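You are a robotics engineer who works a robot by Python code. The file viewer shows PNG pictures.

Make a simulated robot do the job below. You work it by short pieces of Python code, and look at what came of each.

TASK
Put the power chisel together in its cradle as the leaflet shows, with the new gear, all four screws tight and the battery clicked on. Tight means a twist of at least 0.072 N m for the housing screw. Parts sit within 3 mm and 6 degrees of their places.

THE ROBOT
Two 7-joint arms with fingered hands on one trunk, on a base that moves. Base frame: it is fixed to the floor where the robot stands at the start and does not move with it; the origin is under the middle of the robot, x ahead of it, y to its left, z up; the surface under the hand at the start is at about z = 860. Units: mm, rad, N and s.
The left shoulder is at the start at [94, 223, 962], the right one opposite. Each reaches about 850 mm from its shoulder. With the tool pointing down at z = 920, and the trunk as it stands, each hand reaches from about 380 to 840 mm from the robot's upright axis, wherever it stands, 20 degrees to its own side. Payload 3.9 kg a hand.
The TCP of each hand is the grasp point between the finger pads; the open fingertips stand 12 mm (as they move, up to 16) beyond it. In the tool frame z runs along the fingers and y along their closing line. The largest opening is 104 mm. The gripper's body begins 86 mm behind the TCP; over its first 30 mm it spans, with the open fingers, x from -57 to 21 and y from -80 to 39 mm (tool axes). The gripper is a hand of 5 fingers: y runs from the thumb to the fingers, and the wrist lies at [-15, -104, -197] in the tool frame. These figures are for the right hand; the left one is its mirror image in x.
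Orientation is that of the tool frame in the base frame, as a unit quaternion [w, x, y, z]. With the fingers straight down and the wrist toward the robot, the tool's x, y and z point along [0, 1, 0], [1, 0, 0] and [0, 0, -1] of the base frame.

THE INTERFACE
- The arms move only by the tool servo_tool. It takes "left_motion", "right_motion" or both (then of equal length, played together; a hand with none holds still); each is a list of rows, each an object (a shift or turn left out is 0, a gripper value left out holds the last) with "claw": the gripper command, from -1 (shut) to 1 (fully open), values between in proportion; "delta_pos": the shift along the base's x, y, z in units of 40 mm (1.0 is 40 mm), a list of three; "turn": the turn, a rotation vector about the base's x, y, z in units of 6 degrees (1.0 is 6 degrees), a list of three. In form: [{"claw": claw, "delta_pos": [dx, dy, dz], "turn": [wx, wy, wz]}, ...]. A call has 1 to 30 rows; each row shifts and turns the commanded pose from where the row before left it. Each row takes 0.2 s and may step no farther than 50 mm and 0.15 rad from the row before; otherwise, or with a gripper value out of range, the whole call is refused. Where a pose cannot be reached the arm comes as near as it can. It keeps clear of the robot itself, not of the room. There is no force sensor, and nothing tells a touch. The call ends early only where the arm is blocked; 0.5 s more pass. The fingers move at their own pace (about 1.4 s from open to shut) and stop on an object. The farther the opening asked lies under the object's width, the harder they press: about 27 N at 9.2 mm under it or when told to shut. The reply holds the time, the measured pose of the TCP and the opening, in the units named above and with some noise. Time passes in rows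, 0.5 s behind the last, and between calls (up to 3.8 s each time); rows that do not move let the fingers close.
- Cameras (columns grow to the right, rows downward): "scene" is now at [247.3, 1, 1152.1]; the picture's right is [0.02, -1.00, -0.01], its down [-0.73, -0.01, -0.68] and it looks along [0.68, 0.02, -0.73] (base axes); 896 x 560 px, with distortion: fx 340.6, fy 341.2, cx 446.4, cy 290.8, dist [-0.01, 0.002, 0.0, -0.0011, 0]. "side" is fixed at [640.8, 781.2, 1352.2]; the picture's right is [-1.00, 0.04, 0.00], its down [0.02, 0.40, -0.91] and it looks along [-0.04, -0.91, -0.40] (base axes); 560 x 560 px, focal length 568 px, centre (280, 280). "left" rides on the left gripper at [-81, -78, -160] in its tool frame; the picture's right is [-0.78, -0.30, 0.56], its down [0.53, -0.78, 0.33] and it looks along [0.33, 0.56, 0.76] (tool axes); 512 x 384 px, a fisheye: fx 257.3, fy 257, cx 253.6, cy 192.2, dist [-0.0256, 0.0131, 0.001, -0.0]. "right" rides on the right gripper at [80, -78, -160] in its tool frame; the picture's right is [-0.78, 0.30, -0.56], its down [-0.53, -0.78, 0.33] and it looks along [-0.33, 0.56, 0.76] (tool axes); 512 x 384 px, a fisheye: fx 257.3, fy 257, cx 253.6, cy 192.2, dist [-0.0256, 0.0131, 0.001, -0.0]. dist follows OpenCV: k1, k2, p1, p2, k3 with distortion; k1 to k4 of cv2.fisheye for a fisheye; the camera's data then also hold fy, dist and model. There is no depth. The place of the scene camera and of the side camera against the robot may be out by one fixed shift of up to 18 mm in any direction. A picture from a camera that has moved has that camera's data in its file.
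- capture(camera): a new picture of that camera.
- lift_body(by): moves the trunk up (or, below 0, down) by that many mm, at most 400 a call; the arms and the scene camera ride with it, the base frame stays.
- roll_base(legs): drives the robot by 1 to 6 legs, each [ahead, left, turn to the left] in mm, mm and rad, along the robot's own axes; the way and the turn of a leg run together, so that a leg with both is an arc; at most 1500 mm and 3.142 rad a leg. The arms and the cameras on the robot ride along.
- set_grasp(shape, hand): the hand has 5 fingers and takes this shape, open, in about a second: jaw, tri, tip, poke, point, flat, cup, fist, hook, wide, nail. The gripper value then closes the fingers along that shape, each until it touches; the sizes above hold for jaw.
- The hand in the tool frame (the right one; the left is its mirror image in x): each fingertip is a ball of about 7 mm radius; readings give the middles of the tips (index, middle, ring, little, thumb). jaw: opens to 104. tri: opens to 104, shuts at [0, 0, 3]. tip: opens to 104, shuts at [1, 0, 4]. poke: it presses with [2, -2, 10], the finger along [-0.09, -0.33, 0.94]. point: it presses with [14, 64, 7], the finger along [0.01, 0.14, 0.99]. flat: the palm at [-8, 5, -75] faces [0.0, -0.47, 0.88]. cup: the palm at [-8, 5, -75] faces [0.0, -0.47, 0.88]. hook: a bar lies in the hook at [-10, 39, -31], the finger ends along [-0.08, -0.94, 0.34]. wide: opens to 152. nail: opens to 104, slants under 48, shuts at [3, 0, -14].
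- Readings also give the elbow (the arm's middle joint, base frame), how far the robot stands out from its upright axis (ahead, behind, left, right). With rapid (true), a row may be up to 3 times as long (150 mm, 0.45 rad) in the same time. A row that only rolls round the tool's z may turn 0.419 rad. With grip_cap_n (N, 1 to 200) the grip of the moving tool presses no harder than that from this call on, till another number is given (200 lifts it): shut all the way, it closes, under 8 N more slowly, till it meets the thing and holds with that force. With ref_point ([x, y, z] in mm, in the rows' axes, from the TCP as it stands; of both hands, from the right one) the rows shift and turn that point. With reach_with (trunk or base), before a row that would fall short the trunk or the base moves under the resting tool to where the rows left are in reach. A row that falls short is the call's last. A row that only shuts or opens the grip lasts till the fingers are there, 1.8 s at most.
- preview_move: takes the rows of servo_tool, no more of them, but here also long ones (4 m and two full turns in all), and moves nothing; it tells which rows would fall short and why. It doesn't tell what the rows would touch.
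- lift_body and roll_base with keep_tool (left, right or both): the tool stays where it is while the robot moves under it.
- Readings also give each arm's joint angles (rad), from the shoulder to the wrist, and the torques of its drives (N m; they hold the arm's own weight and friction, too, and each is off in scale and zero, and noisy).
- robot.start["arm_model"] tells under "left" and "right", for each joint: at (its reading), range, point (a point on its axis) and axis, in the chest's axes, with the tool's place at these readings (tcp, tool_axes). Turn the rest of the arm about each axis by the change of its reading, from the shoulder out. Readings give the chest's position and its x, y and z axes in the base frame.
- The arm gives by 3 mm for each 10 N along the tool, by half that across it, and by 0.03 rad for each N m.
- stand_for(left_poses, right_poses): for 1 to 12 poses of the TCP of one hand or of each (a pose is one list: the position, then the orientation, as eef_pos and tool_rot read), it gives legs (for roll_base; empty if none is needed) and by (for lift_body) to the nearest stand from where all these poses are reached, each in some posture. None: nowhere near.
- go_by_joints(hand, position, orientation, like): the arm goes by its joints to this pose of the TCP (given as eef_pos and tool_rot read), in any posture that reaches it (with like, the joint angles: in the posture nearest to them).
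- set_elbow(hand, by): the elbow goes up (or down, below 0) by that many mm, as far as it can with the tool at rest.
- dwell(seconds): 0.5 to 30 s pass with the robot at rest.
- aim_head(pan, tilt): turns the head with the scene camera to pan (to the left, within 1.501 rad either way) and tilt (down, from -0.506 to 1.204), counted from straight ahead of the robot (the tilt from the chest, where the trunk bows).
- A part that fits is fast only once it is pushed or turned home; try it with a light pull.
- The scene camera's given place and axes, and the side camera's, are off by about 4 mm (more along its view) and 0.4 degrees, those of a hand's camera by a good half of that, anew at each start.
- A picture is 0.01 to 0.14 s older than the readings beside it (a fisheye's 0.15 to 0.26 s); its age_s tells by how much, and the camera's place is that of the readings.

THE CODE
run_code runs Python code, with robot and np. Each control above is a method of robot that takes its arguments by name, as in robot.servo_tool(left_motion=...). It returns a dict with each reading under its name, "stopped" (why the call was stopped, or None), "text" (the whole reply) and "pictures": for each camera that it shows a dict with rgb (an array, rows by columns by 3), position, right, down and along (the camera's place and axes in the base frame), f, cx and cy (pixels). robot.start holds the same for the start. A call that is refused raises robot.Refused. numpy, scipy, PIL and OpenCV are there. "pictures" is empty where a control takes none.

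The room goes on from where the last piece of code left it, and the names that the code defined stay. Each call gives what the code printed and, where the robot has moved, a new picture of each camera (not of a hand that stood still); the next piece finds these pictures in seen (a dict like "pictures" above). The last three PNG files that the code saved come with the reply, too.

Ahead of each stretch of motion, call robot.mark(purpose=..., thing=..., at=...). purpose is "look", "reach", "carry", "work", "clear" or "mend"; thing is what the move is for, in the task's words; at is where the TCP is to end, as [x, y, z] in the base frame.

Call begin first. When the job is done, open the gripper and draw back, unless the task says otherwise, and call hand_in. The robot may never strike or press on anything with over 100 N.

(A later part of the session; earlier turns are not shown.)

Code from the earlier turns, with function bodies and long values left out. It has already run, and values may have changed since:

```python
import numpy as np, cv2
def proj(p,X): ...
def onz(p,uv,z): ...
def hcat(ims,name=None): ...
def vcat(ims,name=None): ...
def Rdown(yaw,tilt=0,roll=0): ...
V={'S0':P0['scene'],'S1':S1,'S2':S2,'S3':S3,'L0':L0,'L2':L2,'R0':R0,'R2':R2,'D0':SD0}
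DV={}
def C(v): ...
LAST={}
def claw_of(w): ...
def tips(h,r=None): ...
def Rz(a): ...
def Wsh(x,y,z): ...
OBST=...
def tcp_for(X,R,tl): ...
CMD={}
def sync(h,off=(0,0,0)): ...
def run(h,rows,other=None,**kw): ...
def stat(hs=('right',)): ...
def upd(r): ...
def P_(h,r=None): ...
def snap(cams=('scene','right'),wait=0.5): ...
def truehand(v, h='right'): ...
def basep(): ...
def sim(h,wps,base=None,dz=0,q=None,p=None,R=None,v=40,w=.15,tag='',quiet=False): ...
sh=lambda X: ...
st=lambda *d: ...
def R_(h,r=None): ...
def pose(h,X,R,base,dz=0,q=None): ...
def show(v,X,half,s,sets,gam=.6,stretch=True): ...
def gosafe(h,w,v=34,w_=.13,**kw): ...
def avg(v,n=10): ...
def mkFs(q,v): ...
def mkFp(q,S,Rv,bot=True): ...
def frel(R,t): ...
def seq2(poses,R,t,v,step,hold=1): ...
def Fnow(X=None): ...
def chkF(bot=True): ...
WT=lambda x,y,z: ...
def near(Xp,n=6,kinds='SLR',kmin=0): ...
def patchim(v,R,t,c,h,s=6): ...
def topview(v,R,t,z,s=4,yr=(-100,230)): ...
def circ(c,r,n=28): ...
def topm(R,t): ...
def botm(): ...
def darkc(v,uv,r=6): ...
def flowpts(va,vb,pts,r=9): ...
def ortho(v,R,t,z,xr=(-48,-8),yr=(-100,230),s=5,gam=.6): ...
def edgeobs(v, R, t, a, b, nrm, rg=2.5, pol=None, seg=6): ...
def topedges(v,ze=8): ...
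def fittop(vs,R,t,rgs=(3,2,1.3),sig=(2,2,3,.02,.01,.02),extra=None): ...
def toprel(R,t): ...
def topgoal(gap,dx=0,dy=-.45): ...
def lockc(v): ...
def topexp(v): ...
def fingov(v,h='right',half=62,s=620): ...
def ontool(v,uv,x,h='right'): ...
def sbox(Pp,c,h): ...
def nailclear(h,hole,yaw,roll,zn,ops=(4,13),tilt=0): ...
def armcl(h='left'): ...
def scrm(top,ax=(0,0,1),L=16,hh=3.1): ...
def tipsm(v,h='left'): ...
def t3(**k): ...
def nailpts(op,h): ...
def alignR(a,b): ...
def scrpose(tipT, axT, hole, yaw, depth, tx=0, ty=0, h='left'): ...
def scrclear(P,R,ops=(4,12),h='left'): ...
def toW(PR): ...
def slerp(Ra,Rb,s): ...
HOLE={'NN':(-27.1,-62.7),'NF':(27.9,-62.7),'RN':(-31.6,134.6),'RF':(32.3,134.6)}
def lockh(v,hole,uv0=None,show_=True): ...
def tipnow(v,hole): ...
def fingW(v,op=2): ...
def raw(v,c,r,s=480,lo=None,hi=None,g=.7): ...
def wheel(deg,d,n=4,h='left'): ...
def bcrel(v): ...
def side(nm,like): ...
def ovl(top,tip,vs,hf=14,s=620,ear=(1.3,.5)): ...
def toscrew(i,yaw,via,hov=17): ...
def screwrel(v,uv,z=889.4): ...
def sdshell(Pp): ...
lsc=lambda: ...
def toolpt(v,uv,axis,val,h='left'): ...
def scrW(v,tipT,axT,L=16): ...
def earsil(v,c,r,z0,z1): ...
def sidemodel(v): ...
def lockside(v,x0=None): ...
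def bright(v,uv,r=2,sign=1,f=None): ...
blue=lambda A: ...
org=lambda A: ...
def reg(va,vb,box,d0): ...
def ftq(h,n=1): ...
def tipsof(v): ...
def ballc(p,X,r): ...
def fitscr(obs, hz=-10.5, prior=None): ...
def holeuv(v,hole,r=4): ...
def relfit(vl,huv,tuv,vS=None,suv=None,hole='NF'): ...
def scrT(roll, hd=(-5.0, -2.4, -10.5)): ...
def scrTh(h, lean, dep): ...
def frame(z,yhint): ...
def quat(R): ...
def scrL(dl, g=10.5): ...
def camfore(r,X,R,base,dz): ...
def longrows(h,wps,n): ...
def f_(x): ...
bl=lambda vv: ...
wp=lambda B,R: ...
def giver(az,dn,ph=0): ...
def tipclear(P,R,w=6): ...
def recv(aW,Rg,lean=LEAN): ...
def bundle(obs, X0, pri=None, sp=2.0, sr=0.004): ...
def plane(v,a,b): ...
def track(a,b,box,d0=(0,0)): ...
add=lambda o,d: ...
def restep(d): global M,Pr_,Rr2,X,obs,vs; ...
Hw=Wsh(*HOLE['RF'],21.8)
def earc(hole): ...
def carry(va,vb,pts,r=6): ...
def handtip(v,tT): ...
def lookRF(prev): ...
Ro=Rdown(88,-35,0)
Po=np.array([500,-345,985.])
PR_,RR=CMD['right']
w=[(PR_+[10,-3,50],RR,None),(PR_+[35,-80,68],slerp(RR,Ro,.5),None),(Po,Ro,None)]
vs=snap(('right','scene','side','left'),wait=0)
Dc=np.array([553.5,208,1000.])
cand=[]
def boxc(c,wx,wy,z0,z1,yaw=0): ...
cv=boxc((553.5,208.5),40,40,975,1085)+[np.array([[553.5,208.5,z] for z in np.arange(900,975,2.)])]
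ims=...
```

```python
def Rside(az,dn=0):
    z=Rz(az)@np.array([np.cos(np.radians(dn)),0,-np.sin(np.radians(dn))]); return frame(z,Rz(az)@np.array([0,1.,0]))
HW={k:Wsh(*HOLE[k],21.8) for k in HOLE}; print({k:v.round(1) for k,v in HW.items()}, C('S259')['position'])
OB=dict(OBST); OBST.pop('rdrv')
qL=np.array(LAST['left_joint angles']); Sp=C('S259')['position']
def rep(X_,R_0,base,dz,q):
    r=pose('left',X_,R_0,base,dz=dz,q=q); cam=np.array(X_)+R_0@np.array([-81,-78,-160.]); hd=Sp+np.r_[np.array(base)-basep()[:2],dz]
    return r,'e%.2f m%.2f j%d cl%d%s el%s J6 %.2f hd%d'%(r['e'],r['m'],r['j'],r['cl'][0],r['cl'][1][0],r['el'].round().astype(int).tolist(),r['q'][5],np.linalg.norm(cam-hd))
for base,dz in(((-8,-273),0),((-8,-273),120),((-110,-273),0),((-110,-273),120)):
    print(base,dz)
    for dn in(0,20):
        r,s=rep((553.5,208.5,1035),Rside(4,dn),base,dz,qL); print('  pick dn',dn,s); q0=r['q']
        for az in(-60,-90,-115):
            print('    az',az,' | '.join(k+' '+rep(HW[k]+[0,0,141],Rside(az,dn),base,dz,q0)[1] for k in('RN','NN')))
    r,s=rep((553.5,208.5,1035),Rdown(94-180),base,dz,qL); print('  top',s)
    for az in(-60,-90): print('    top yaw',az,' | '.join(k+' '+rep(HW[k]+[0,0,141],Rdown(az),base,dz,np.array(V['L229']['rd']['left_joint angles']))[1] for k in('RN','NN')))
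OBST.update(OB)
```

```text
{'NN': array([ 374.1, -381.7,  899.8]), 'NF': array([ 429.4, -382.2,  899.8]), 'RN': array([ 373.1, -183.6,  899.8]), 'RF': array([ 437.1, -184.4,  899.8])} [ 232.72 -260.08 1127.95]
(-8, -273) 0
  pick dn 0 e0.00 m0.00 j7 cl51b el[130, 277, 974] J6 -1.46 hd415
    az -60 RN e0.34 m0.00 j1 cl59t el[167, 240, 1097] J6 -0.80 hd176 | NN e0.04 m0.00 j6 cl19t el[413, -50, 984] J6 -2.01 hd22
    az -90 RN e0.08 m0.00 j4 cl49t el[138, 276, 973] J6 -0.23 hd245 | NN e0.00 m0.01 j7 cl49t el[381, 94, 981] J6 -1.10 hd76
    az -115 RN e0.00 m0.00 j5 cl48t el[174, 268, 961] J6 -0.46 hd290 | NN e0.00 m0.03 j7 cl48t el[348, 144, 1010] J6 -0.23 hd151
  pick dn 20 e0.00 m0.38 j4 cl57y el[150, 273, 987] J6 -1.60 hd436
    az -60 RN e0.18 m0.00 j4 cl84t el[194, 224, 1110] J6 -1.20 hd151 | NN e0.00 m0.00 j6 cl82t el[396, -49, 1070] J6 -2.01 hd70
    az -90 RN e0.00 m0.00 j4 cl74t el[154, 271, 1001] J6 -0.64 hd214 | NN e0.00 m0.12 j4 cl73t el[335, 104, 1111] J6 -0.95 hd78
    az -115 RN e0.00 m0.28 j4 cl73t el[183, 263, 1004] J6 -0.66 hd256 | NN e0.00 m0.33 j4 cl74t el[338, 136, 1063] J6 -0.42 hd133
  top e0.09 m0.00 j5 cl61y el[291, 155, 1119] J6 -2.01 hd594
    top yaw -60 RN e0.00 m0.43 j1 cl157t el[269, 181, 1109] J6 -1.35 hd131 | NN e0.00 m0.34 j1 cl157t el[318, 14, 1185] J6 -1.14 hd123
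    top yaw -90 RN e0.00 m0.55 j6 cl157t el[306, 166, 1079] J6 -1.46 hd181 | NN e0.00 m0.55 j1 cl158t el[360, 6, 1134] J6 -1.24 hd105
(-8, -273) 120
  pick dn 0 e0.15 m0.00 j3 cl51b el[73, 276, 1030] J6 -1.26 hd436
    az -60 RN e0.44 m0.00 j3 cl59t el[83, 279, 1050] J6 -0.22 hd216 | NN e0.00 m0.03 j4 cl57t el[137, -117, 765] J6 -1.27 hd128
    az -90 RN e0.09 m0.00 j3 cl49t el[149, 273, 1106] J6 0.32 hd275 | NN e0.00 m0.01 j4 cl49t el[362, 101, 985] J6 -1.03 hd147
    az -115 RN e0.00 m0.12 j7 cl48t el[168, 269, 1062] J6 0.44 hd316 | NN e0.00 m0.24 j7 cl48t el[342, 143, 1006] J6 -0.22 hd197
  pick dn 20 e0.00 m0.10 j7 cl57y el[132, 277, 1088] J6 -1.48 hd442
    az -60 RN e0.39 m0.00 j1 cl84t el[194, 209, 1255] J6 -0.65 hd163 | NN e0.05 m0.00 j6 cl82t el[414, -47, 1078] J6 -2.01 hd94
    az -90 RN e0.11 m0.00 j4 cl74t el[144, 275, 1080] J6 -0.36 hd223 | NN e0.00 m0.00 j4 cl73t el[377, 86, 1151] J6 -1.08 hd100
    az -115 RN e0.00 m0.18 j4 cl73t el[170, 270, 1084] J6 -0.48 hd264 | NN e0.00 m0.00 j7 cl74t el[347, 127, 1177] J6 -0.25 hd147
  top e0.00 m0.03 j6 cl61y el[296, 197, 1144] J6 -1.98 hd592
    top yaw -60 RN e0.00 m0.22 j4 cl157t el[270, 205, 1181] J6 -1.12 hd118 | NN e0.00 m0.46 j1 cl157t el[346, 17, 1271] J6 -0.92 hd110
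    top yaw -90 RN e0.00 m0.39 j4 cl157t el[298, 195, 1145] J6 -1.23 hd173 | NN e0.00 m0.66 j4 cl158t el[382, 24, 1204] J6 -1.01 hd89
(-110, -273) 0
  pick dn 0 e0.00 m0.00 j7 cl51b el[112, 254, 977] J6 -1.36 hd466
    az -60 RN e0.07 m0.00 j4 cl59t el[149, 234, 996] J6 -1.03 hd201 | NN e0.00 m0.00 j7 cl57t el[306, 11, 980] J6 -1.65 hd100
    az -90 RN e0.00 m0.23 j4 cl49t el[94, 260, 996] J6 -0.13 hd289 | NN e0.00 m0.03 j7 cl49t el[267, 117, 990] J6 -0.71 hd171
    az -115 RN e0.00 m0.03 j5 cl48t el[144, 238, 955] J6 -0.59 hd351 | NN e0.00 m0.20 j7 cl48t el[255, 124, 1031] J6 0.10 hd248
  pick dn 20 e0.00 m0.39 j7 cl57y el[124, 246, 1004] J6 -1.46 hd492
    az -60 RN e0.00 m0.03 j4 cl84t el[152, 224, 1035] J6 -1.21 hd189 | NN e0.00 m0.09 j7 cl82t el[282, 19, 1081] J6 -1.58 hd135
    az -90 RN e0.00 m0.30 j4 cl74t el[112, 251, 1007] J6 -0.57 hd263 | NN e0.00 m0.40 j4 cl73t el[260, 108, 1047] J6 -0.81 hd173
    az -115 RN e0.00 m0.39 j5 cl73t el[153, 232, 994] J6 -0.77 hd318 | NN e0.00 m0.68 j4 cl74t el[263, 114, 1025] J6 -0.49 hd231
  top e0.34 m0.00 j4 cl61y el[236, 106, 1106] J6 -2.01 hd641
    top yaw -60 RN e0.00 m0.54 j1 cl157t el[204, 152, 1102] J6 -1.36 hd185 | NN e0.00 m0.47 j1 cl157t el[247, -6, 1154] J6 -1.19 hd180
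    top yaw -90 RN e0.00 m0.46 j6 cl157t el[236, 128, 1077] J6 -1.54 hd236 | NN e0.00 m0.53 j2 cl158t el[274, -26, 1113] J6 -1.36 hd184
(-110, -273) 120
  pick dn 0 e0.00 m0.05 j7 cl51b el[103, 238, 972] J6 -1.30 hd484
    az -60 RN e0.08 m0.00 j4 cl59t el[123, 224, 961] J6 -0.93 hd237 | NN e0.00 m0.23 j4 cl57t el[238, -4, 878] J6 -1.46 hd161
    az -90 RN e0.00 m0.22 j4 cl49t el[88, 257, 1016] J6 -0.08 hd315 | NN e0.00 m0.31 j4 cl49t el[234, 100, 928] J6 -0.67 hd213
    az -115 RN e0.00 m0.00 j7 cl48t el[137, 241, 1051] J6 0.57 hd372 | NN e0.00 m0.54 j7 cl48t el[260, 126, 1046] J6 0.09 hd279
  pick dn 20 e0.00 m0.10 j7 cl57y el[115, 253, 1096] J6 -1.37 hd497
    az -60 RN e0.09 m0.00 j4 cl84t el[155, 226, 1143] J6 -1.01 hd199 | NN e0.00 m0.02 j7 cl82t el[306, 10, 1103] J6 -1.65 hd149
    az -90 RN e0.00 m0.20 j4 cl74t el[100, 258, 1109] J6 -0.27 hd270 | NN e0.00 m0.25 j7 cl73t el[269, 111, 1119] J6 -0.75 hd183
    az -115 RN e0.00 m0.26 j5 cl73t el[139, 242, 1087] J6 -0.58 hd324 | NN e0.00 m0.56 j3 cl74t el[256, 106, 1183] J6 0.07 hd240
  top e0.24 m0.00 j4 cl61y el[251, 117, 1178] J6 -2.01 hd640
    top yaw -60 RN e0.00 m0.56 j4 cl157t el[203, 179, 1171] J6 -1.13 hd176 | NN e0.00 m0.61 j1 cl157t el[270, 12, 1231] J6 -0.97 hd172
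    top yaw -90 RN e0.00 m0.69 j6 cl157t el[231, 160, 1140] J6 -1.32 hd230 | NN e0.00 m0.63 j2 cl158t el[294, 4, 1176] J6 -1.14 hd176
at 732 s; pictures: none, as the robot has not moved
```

```python
Rd=Rdown(4,0,10); DT=np.array([-1.,-.5,3.5])   # driver's axis passes this tool point
Pg=tcp_for((553.5,208.5,1029),Rd,DT); Ph=Pg+[0,0,84]
robot.mark(purpose='reach',thing='cordless driver',at=[float(a) for a in Pg])
upd(robot.set_grasp(shape='tri',hand='left')); sync('left'); R0=CMD['left'][1]
w=[(np.array([520,165,1132.]),slerp(R0,Rd,.7),claw_of(66)),(Ph,Rd,None)]
OB=dict(OBST); OBST.pop('rdrv'); q=sim('left',w); sim('left',[(Pg,Rd,None)],q=q); OBST.update(OB)
print(tips('left').round())
gosafe('left',w,v=26,w_=.1,grip_cap_n=200)
vs=snap(('left','side','right'),wait=0.5)
for v in vs: avg(v,5)
stat(['left']); print(LAST['left_fingertips'])
cv=boxc((553.5,208.5),40,40,975,1085,4)
hcat([show(vs[0],np.array([553.5,208.5,1060]),70,600,[((0,255,255),cv)],gam=.8,stretch=False),show(vs[1],np.array([553.5,208.5,1080]),80,600,[((0,255,255),cv)],gam=.8,stretch=False)]).save('a.png')
```

```text
rows 5 ikerr 0.000 margin (0.24, 6, 4) {} q [ 2.58  0.96 -1.46  1.12  1.34 -1.76  0.08] elbow [ 242.  209. 1095.]
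 rows 3 ikerr 0.000 margin (0.28, 6, 0) {'ydrv': (52, 'index', 2)} q [ 2.44  1.15 -1.48  1.41  1.36 -1.64  0.21] elbow [ 218.  242. 1046.]
[[ 507.   61. 1141.]
 [ 506.   77. 1132.]
 [ 431.  112. 1154.]
 [ 430.  126. 1155.]
 [ 401.   68. 1094.]]
rows 9 err [ 1.5  -0.03  2.1 ] [ 0.06 -0.06 -0.25] meas-cmd [ 1.5  -0.03  2.1 ] [ 0.06 -0.06 -0.25]
views ['L260', 'D260', 'R260']
left t 737.0 [ 555.38  208.77 1118.54] ypr [ 3.75 -0.18 10.09] open 63.9 q [ 2.58  0.97 -1.48  1.12  1.36 -1.75  0.07] m-c [ 1.41 -0.14  1.92]
[[-8.7, 40.4, 3.6], [9.4, 39.8, 3.9], [25.4, -6.6, -55.4], [35.7, -7.8, -61.0], [0.3, -40.7, 2.9]]
at 737 s; pictures: scene, left, side, a.png
```

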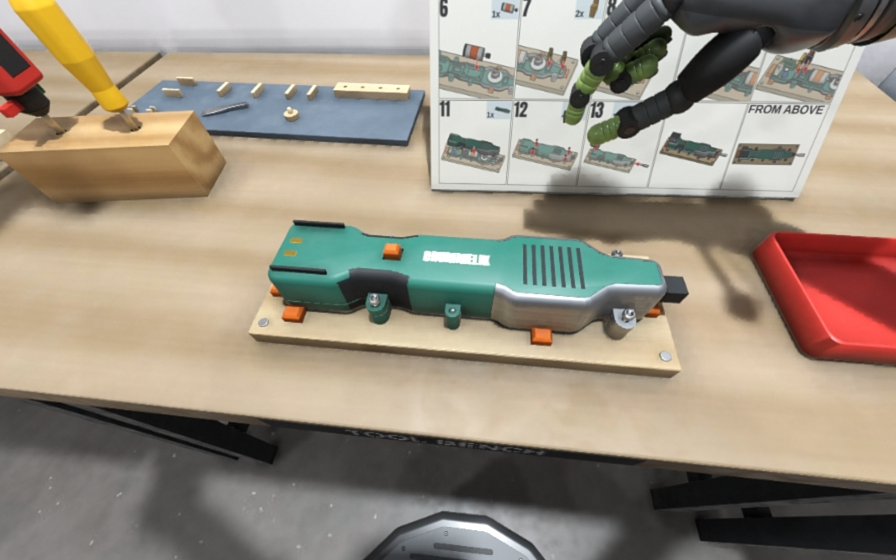

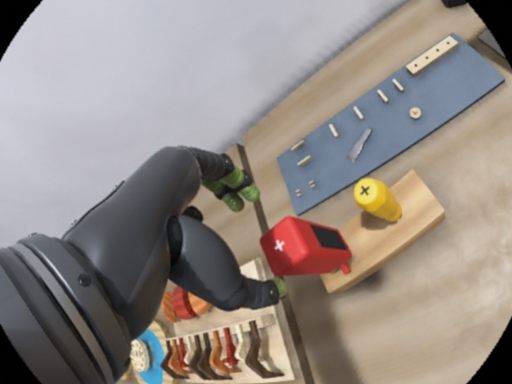

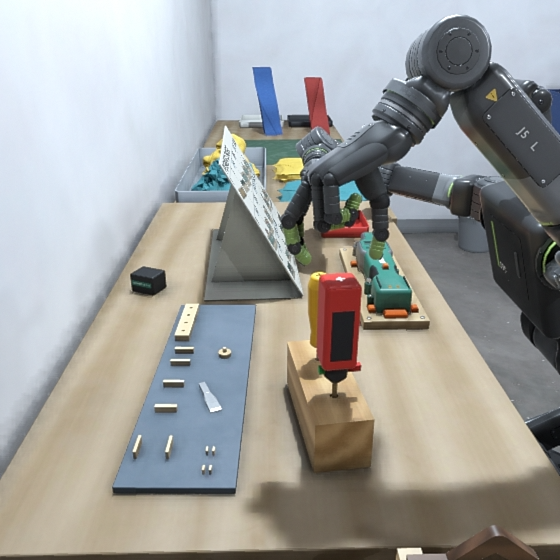

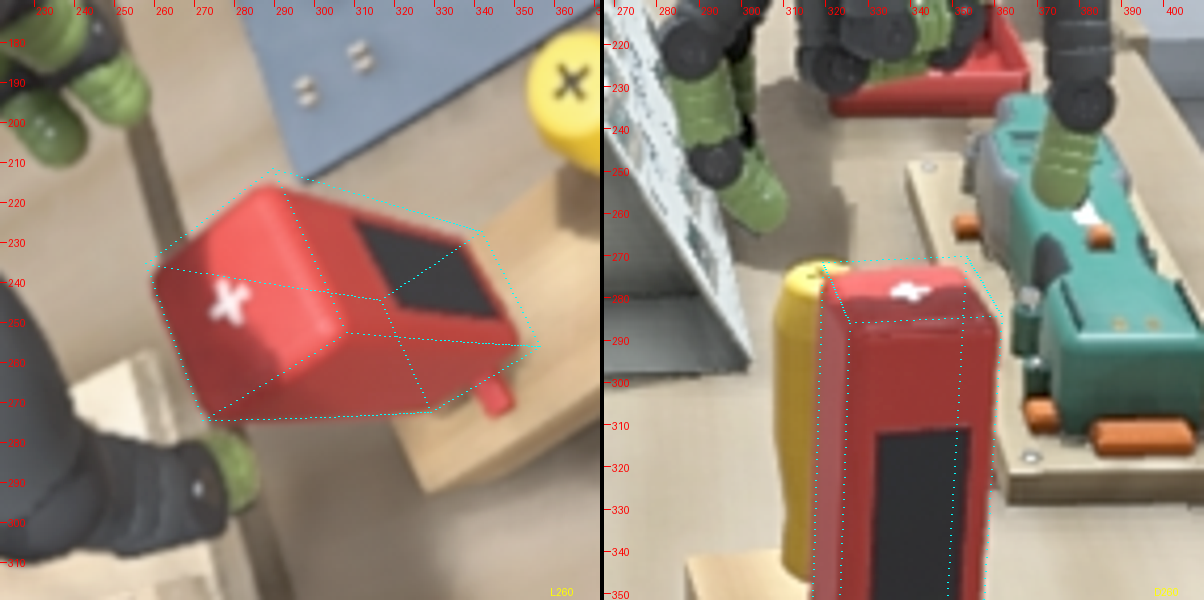

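```python
v='L260'; DV.pop(v,None); c=onz(C(v),np.array([278.5,245.]),1085.); print(c,t3(L260=(278.5,245),D260=(339.5,278.5)))
a=onz(C(v),np.array([310.3,224.7]),1052.); b=onz(C(v),np.array([321,246.]),1052.); print('pad edge yaw',np.degrees(np.arctan2(*(a-b)[1::-1])))
Rd=Rdown(5.5,0,10); DT=np.array([-1.,0,3.5]); Pg=tcp_for((c[0],c[1],1054),Rd,DT)-(P_('left')-CMD['left'][0])*[.6,.6,0]; print(Pg)
TL0=np.array(LAST['left_joint torques'])
gosafe('left',[(Pg+[0,0,35],Rd,None),(Pg,Rd,None)],v=16,w_=.1)
vs=snap(('left','side'),wait=0)
stat(['left']); cv=boxc(c[:2],40,40,975,1085,5.5)
hcat([show(vs[0],np.array([553.5,208.5,1040]),70,600,[((0,255,255),cv)],gam=.8,stretch=False),show(vs[1],np.array([553.5,208.5,1060]),70,600,[],gam=.8,stretch=False)]).save('a.png')
```

```text
[ 553.56  211.41 1085.  ] [ 553.9  211.2 1085.2]
pad edge yaw 5.503029274211351
[ 552.68  211.87 1057.62]
rows 6 err [ 0.09 -1.5   2.19] [ 0.4  -0.06 -0.32] meas-cmd [ 0.09 -1.5   2.19] [ 0.4  -0.06 -0.32]
views ['L261', 'D261']
left t 738.7 [ 552.77  210.37 1059.81] ypr [ 5.18 -0.1  10.4 ] open 63.9 q [ 2.54  1.1  -1.54  1.34  1.37 -1.67  0.19] m-c [ 0.09 -1.5   2.19]
at 739 s; pictures: scene, left, side, a.png
```

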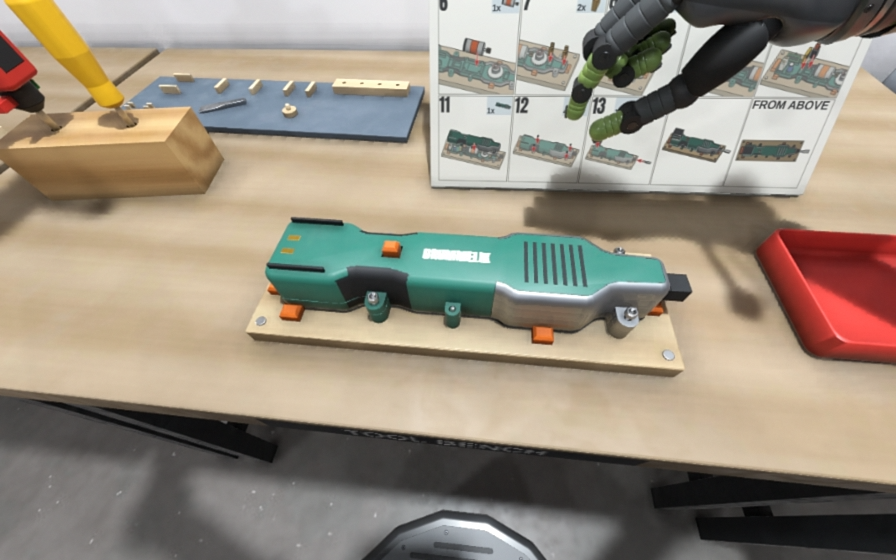

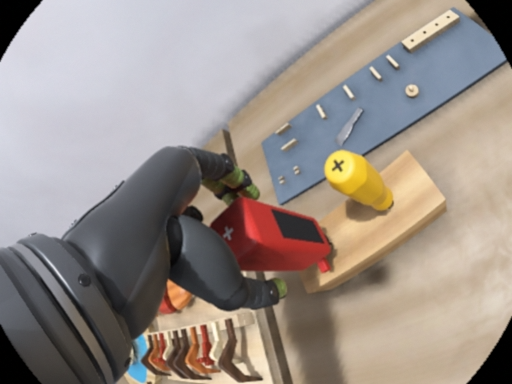

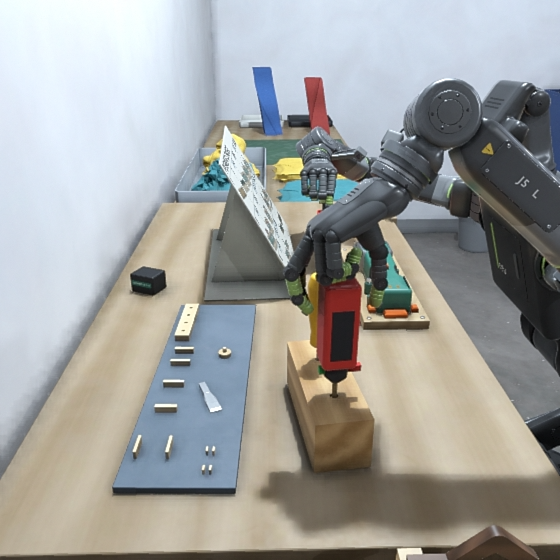

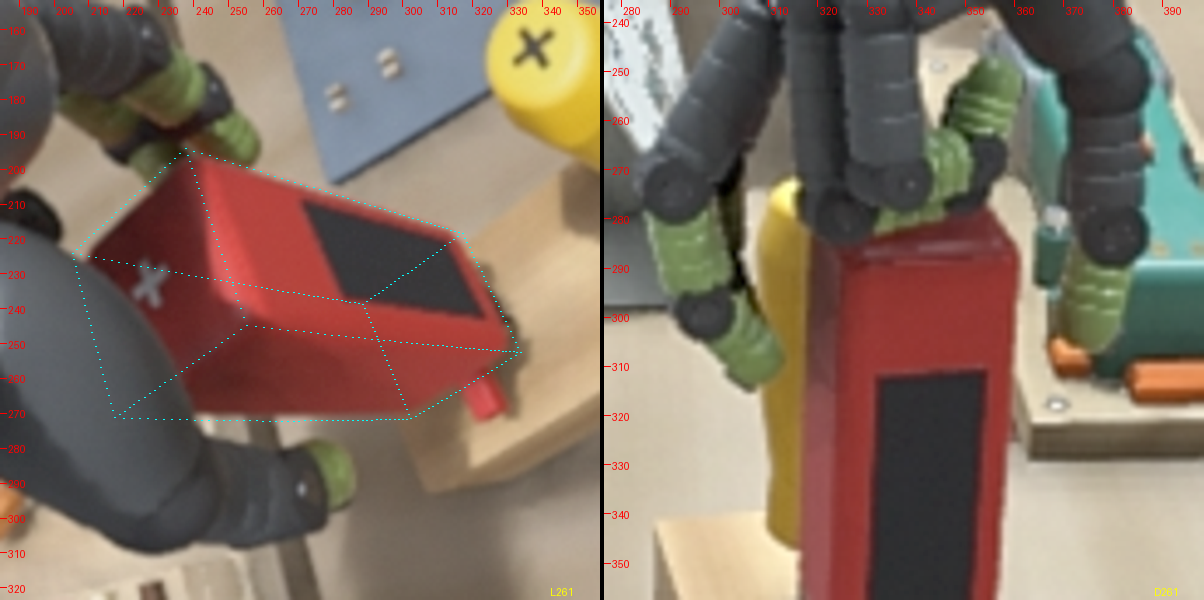

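```python
run('left',[{'claw':-1.}]); stat(['left']); print(LAST['left_fingertips']); GRASP=(CMD['left'][0].copy(),CMD['left'][1].copy(),P_('left').copy(),R_('left').copy())
va=snap(('left','side'),wait=0)
for v in va: avg(v,5)
robot.mark(purpose='carry',thing='cordless driver',at=[373,-184,1070])
run('left',[st(0,0,6),st(0,0,12),st(0,0,16),st(0,0,14),st(0,0,8)]); stat(['left'])
vs=snap(('left','side','scene','right'),wait=0)
for v in vs: avg(v,5)
hcat([show(vs[0],np.array([553.5,210,985]),60,500,[],gam=.8,stretch=False),show(vs[1],np.array([553.5,210,1020]),110,500,[],gam=.8,stretch=False),show(vs[2],np.array([553.5,210,970]),50,500,[],gam=.8,stretch=False)]).save('a.png')
```

```text
left t 740.7 [ 552.88  210.32 1060.22] ypr [ 5.17 -0.14 10.38] open 32.6 q [ 2.54  1.1  -1.54  1.34  1.37 -1.67  0.19] m-c [ 0.2  -1.55  2.6 ]
[[-8.8, 25.6, 3.2], [7.6, 25.1, 3.9], [25.1, -6.7, -60.2], [36.5, -6.3, -65.7], [-0.2, -26.2, 2.8]]
views ['L262', 'D262']
left t 742.1 [ 551.15  211.16 1116.39] ypr [ 5.2   0.1  10.32] open 31.8 q [ 2.6   0.98 -1.5   1.13  1.35 -1.76  0.09] m-c [-1.53 -0.71  2.77]
views ['L263', 'D263', 'S263', 'R263']
at 742 s; pictures: scene, left, side, a.png
```

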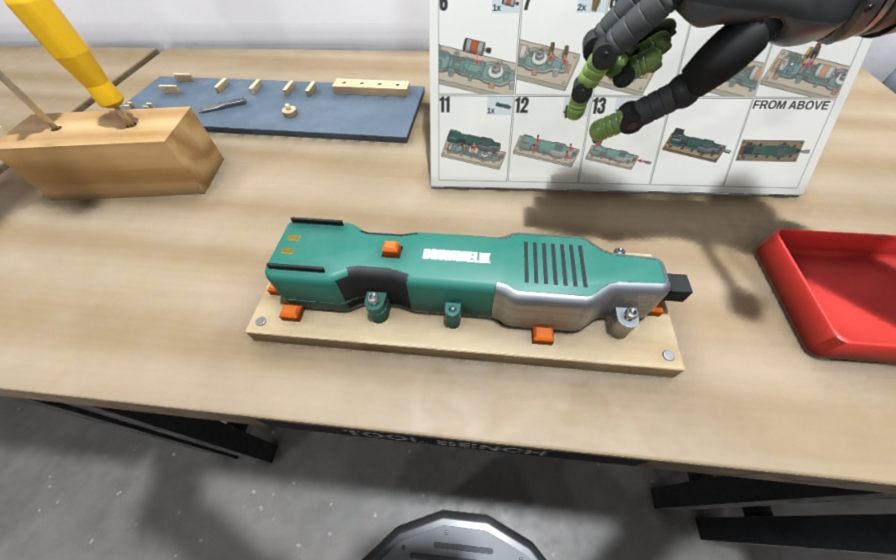

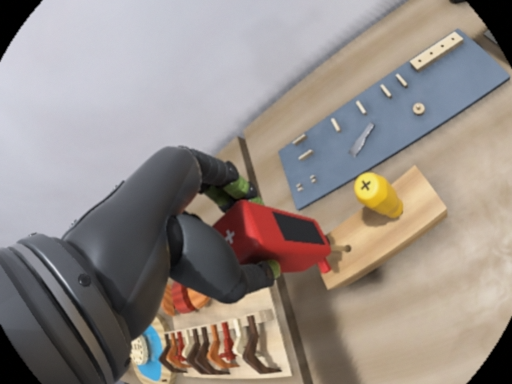

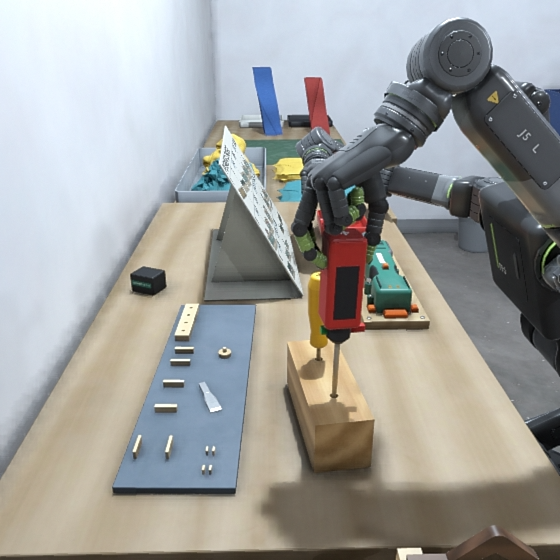

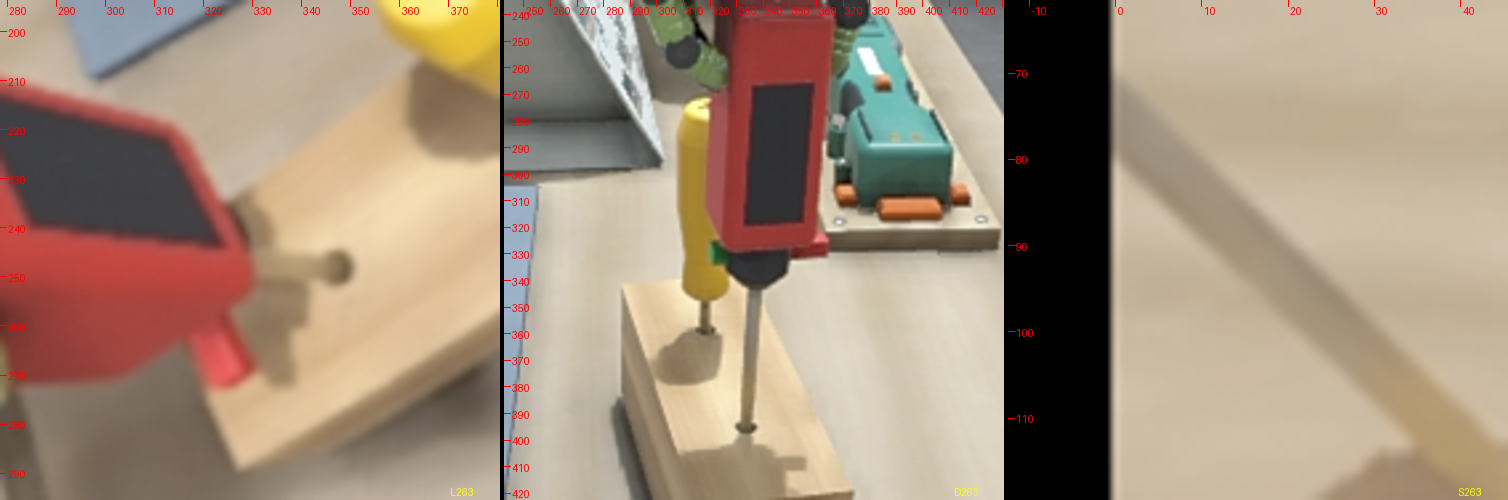

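```python
r=robot.preview_move(left_motion=[st(0,0,12),st(0,0,12),st(0,0,6)]); print(r['text'][:60])
run('left',[st(0,0,12),st(0,0,12),st(0,0,6)]); stat(['left'])
vs=snap(('left','side','scene','right'),wait=0)
for v in vs: avg(v,8)
hcat([show(vs[0],np.array([553.5,210,965]),40,500,[],gam=.8,stretch=False),show(vs[1],np.array([553.5,210,960]),40,500,[],gam=.8,stretch=False),raw(vs[2],(45,110),40,500,lo=0,hi=255,g=1)]).save('a.png')
```

```text
every row is in reach
left fingertips at the last pose, as n
left t 743.6 [ 553.47  211.17 1145.92] ypr [ 5.27 -0.05 10.44] open 31.7 q [ 2.65  0.9  -1.51  1.    1.35 -1.78  0.03] m-c [ 0.79 -0.7   2.3 ]
views ['L264', 'D264', 'S264', 'R264']
at 744 s; pictures: scene, left, side, a.png
```

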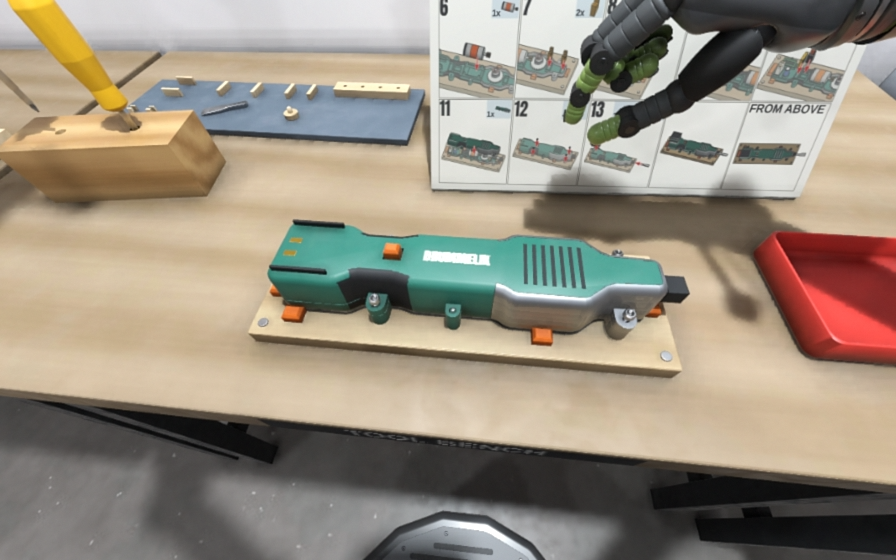

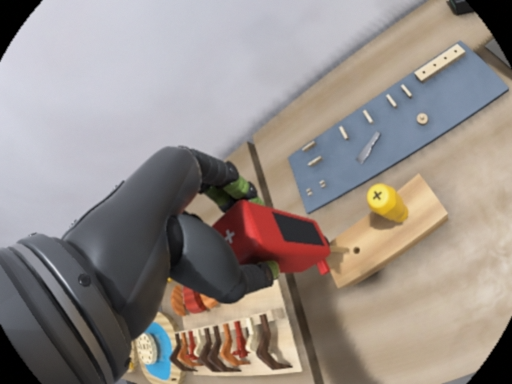

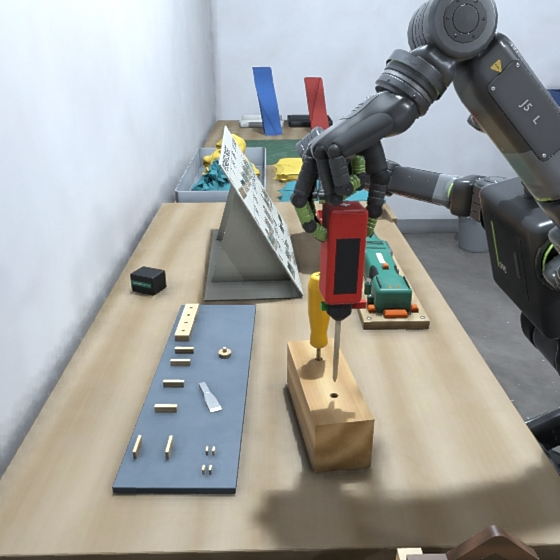

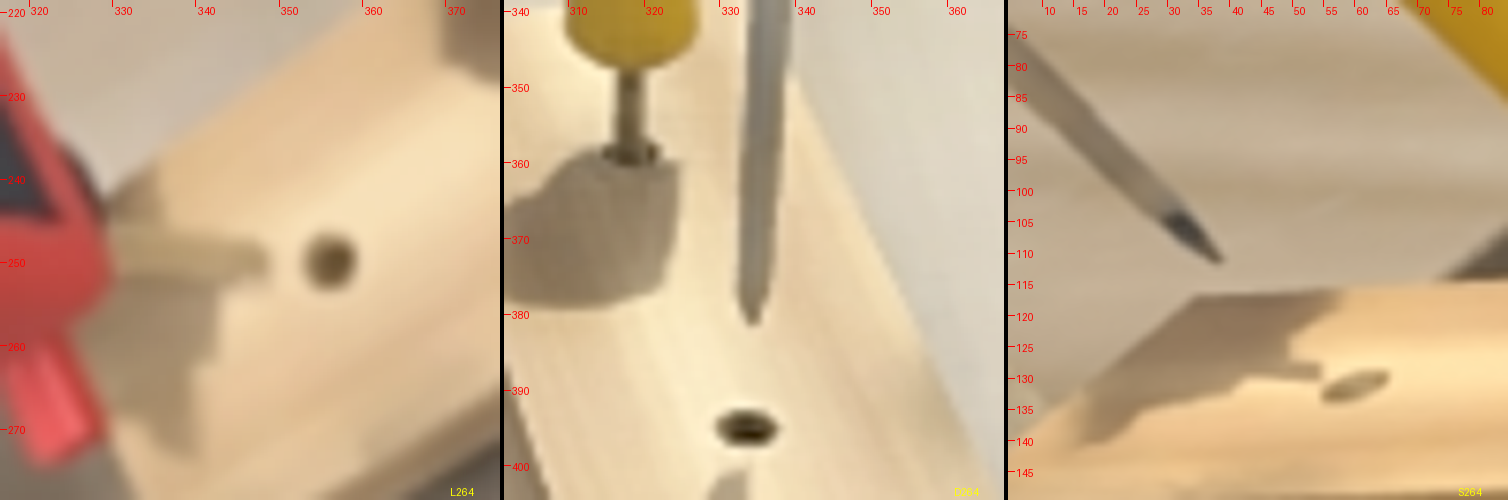

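```python
lockc('S264'); DV.pop('L264',None)
obs={'L264':dict(T=(348.7,250.,.6),H=(356.2,250.,.3)),'D264':dict(T=(334.4,381.4,.4),H=(333.6,395.,.3)),'S264':dict(T=(39,111.7,.5),H=(60.2,131.3,.5))}
X=bundle(obs,dict(T=[553,211,952],H=[553,211,930]),pri=lambda X:[(X['H'][2]-930)/1.]); print(X)
Pt,Rt=truehand('L264','left'); bitT=Rt.T@(X['T']-Pt); print('bitT',bitT,'reading-based',V['L264']['left_R'].T@(X['T']-V['L264']['left_P'])); BLOCKH=X['H'].copy()
top=Pt+Rt@toolpt('L264',(229.7,237.3),2,(V['L262']['left_R'].T@(np.array([553.6,211.3,1085])-V['L262']['left_P']))[2]); axB=Rt.T@(top-X['T']); print(np.linalg.norm(axB),axB/np.linalg.norm(axB),'world',Rt@axB/np.linalg.norm(axB)); axB/=np.linalg.norm(axB)
def bitpose(Xt,yaw,tx=0,ty=0):
    R_0=Rdown(yaw,0,10); up=np.array([np.tan(np.radians(tx)),np.tan(np.radians(ty)),1]); R_0=alignR(R_0@axB,up/np.linalg.norm(up))@R_0; return np.array(Xt,float)-R_0@bitT,R_0
qL=np.array(LAST['left_joint angles']); Sp=C('S264')['position']; OB=dict(OBST); OBST.pop('rdrv')
for base,dz in(((-8,-273),0),((-80,-273),0),((-8,-273),100),((-80,-273),100)):
    print(base,dz)
    for yaw in(-40,-70,-100):
        o=[]
        for k in('RN','RF','NF','NN'):
            Pp_,R_0=bitpose(HW[k]+[0,0,25],yaw); r=pose('left',Pp_,R_0,base,dz=dz,q=qL); cam=Pp_+R_0@np.array([-81,-78,-160.]); hd=Sp+np.r_[np.array(base)-basep()[:2],dz]
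            o.append('%s e%.2f m%.2f j%d hd%d %s'%(k,r['e'],r['m'],r['j'],np.linalg.norm(cam-hd),(cam-hd).round().astype(int).tolist()))
        print('  ',yaw,' | '.join(o))
OBST.update(OB)
```

```text
S264 2 holes; px before [-0.2  0.1  0.   0.1] after [-0.1  0.   0.   0. ]
[-0.02  0.03 -0.1   0.    0.   -0.  ]
res [ 0.3 -0.  -0.2 -0.  -0.3  0.   0.2 -0.  -0.2  0.1  0.2 -0.1 -0.1]
{'T': array([555.02, 214.14, 951.65]), 'H': array([554.56, 211.35, 929.91])}
bitT [-32.62   1.3  191.62] reading-based [-32.42   1.64 191.56]
219.04282344369645 [ 0.17 -0.02 -0.99] world [-0.02 -0.01  1.  ]
(-8, -273) 0
   -40 RN e0.00 m0.30 j1 hd140 [19, 42, 133] | RF e0.00 m0.35 j6 hd161 [83, 41, 133] | NF e0.00 m0.35 j1 hd218 [75, -157, 133] | NN e0.00 m0.29 j1 hd206 [20, -157, 133]
   -70 RN e0.00 m0.42 j1 hd172 [18, 109, 133] | RF e0.00 m0.43 j6 hd189 [82, 108, 133] | NF e0.00 m0.46 j1 hd176 [74, -90, 133] | NN e0.00 m0.40 j1 hd160 [19, -89, 133]
   -100 RN e0.00 m0.40 j6 hd219 [51, 168, 133] | RF e0.00 m0.34 j6 hd241 [115, 167, 133] | NF e0.00 m0.48 j2 hd173 [107, -31, 133] | NN e0.00 m0.52 j1 hd145 [52, -31, 133]
(-80, -273) 0
   -40 RN e0.00 m0.35 j6 hd165 [91, 42, 133] | RF e0.00 m0.38 j6 hd207 [155, 41, 133] | NF e0.00 m0.38 j2 hd252 [147, -157, 133] | NN e0.00 m0.37 j1 hd224 [92, -157, 133]
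   -70 RN e0.00 m0.43 j6 hd193 [90, 109, 133] | RF e0.00 m0.42 j6 hd229 [154, 108, 133] | NF e0.00 m0.43 j2 hd216 [146, -90, 133] | NN e0.00 m0.47 j1 hd183 [91, -89, 133]
   -100 RN e0.00 m0.33 j6 hd246 [123, 168, 133] | RF e0.00 m0.27 j6 hd283 [187, 167, 133] | NF e0.00 m0.37 j2 hd224 [179, -31, 133] | NN e0.00 m0.46 j2 hd183 [124, -31, 133]
(-8, -273) 100
   -40 RN e0.00 m0.36 j4 hd55 [19, 42, 33] | RF e0.00 m0.51 j6 hd97 [83, 41, 33] | NF e0.00 m0.49 j1 hd177 [75, -157, 33] | NN e0.00 m0.42 j1 hd161 [20, -157, 33]
   -70 RN e0.00 m0.42 j4 hd114 [18, 109, 33] | RF e0.00 m0.60 j4 hd139 [82, 108, 33] | NF e0.00 m0.59 j2 hd120 [74, -90, 33] | NN e0.00 m0.54 j1 hd96 [19, -89, 33]
   -100 RN e0.00 m0.55 j4 hd178 [51, 168, 33] | RF e0.00 m0.55 j6 hd205 [115, 167, 33] | NF e0.00 m0.59 j2 hd116 [107, -31, 33] | NN e0.00 m0.62 j2 hd68 [52, -31, 33]
(-80, -273) 100
   -40 RN e0.00 m0.51 j6 hd104 [91, 42, 33] | RF e0.00 m0.55 j6 hd163 [155, 41, 33] | NF e0.00 m0.47 j2 hd217 [147, -157, 33] | NN e0.00 m0.50 j2 hd184 [92, -157, 33]
   -70 RN e0.00 m0.62 j4 hd144 [90, 109, 33] | RF e0.00 m0.62 j6 hd190 [154, 108, 33] | NF e0.00 m0.55 j2 hd174 [146, -90, 33] | NN e0.00 m0.59 j2 hd131 [91, -89, 33]
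   -100 RN e0.00 m0.55 j6 hd210 [123, 168, 33] | RF e0.00 m0.48 j6 hd252 [187, 167, 33] | NF e0.00 m0.51 j2 hd184 [179, -31, 33] | NN e0.00 m0.58 j2 hd131 [124, -31, 33]
at 744 s; pictures: none, as the robot has not moved
```

```python
OBST.pop('rdrv'); 
def bw(Xt,yaw,tx=0,ty=0): a,b=bitpose(Xt,yaw,tx,ty); return (a,b,None)
w=[bw((500,195,958),-5),bw((430,60,958),-35),bw((380,-110,958),-62),bw(HW['RN']+[-2,4,42],-70),bw(HW['RN']+[0,0,26],-70)]
sim('left',w); robot.mark(purpose='carry',thing='cordless driver',at=[float(a) for a in w[-1][0]])
gosafe('left',w,v=32,w_=.11)
vs=snap(('left','scene','right','side'),wait=0.5)
for v in vs: avg(v,8)
stat(['left']); TL0=np.array(LAST['left_joint torques'])
def look4(vs,hn,half=(16,18,22,24),zc=16):
    Hw=HW[hn]; vert=[np.array([Hw+[0,0,z] for z in np.arange(0,45,1.)])]
    ims=[show(v,Hw+[0,0,zc],h_,560,[((255,0,0),vert)],gam=.7) for v,h_ in zip(vs,half)]; vcat([hcat(ims[:2]),hcat(ims[2:])]).save('a.png')
lockc(vs[1]); look4(vs,'RN'); Tn=P_('left')+R_('left')@bitT
for v in vs: print(v,proj(C(v),Tn),proj(C(v),HW['RN']+[0,0,10]))
```

```text
rows 12 ikerr 0.000 margin (0.1, 6, 2) {} q [ 2.57  0.69 -1.2   1.78  2.14 -1.56  0.11] elbow [ 285.  146. 1142.]
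rows 17 err [1.85 0.   0.55] [ 0.06 -0.18 -0.01] meas-cmd [1.85 0.   0.55] [ 0.06 -0.18 -0.01]
views ['L265', 'S265', 'R265', 'D265']
left t 748.6 [ 375.34 -185.75 1120.8 ] ypr [-70.     1.02   9.97] open 31.2 q [ 2.58  0.7  -1.19  1.78  2.14 -1.57  0.11] m-c [1.85 0.03 0.63]
S265 2 holes; px before [ 0.1 -0.1 -0.2 -0. ] after [ 0. -0. -0.  0.]
[-0.01 -0.01  0.08 -0.    0.   -0.  ]
L265 [348.89 250.  ] [354.53 249.8 ]
S265 [366.41 278.99] [370.78 294.16]
R265 [137.43 144.63] [130.48 153.46]
D265 [401.69 269.66] [402.18 277.68]
at 749 s; pictures: scene, left, side, a.png
```

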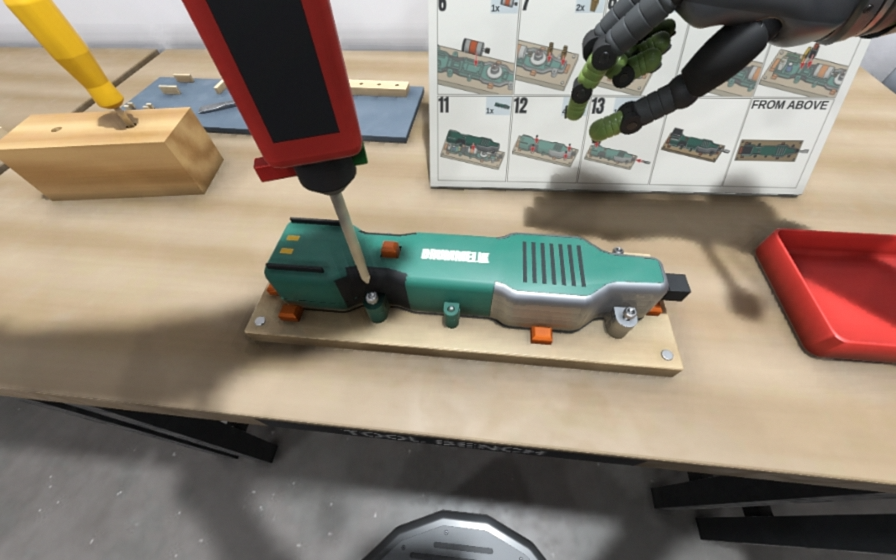

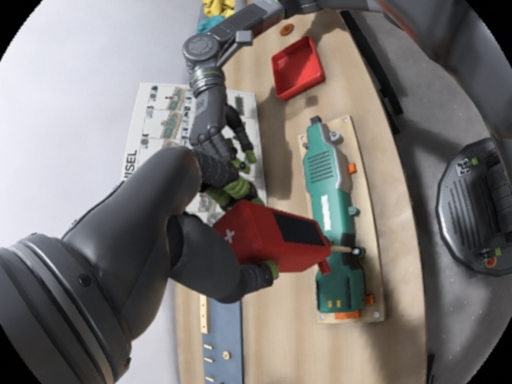

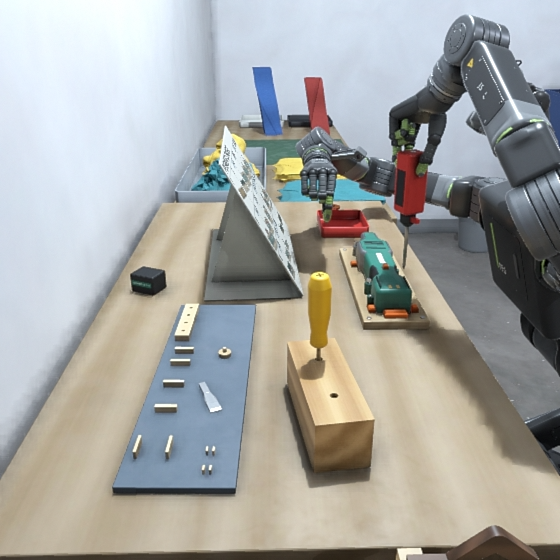

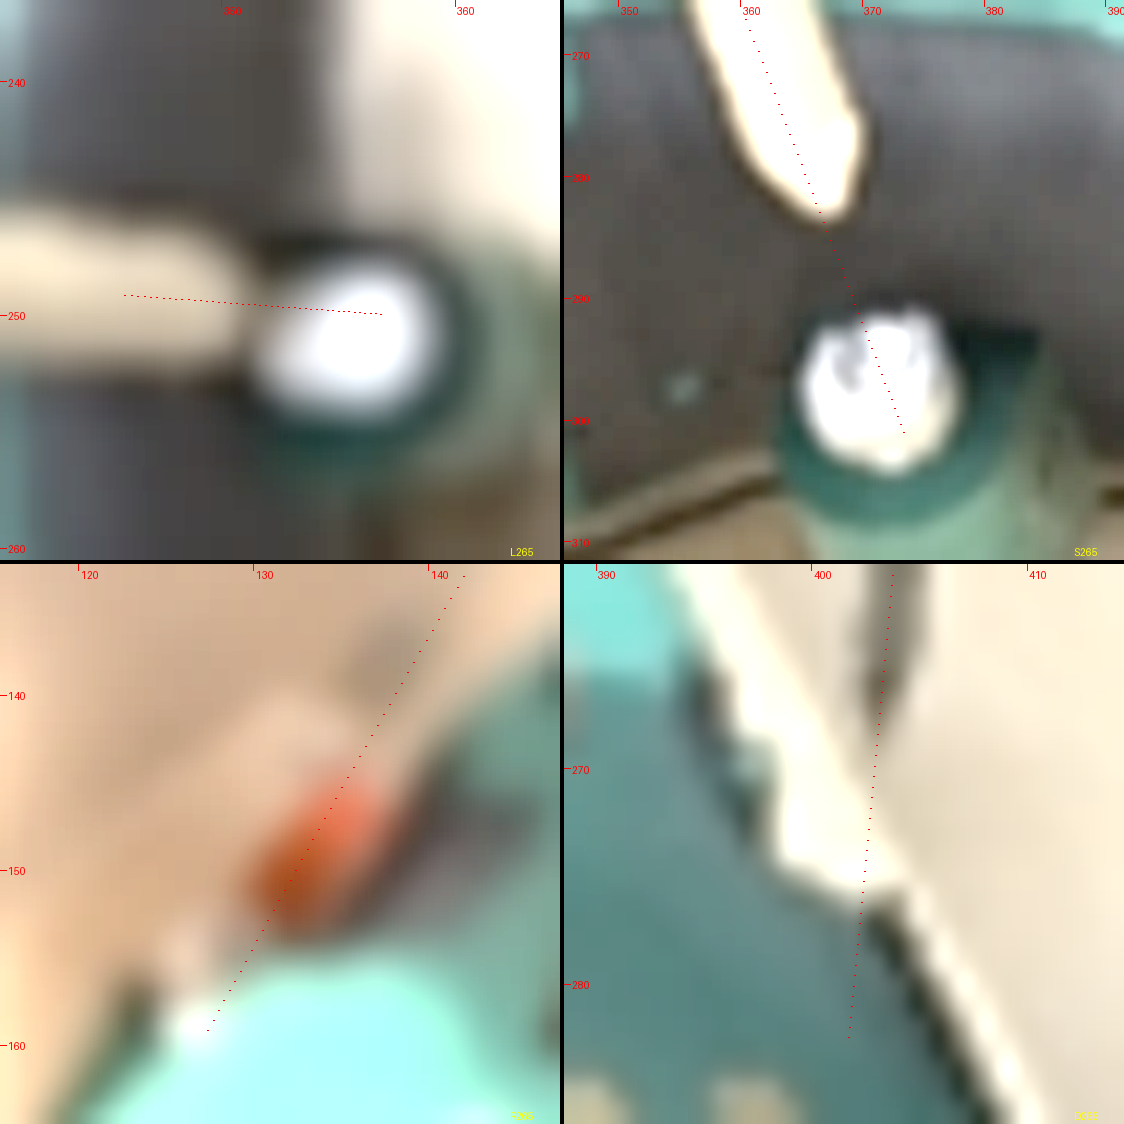

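```python
for v in vs: avg(v,12)
hcat([raw('L265',(353,250),9,500,lo=20,hi=255,g=1.),raw('S265',(369,290),15,500,lo=20,hi=255,g=1.),raw('D265',(403,267),8,500,lo=20,hi=255,g=1.)]).save('a.png')
DV.pop('L265',None); lockc('L265'); Hw=HW['RN']
print('tip S+L',sh(t3(L265=(351.3,249.7),S265=(367.2,283)))-sh(Hw),'S+D',sh(t3(D265=(403,270),S265=(367.2,283)))-sh(Hw))
print('head S+L',sh(t3(L265=(354.8,251),S265=(370.2,294.3)))-sh(Hw))
for z in(8,10,12): print(z,sh(onz(C('S265'),np.array([370.2,294.3]),Hw[2]+z))-sh(Hw))
P,R=truehand('L265','left'); print('model tip',sh(P+R@bitT)-sh(Hw))
print('bit line S', [ (sh(onz(C('S265'),np.array(uv,float),z))-sh(Hw)).round(1) for uv,z in(((367.2,283),Hw[2]+24),((338,195),Hw[2]+24+88))])
```

```text
L265 3 holes; px before [-0.1 -0.6 -0.  -1.  -0.3 -0.9] after [-0.   0.   0.1 -0.1 -0.1 -0. ]
[-0.34 -0.57 -0.65 -0.    0.   -0.  ]
tip S+L [-0.73 -0.81 25.9 ] S+D [-0.33 -0.7  25.5 ]
head S+L [-0.06  0.5   9.7 ]
8 [1.09 1.16 8.  ]
10 [-0.17  0.42 10.  ]
12 [-1.44 -0.31 12.  ]
model tip [ 2.19 -0.83 27.54]
bit line S [array([ 0.7, -0.1, 24. ]), array([ -5.2,  -5.8, 112. ])]
at 749 s; pictures: a.png
```

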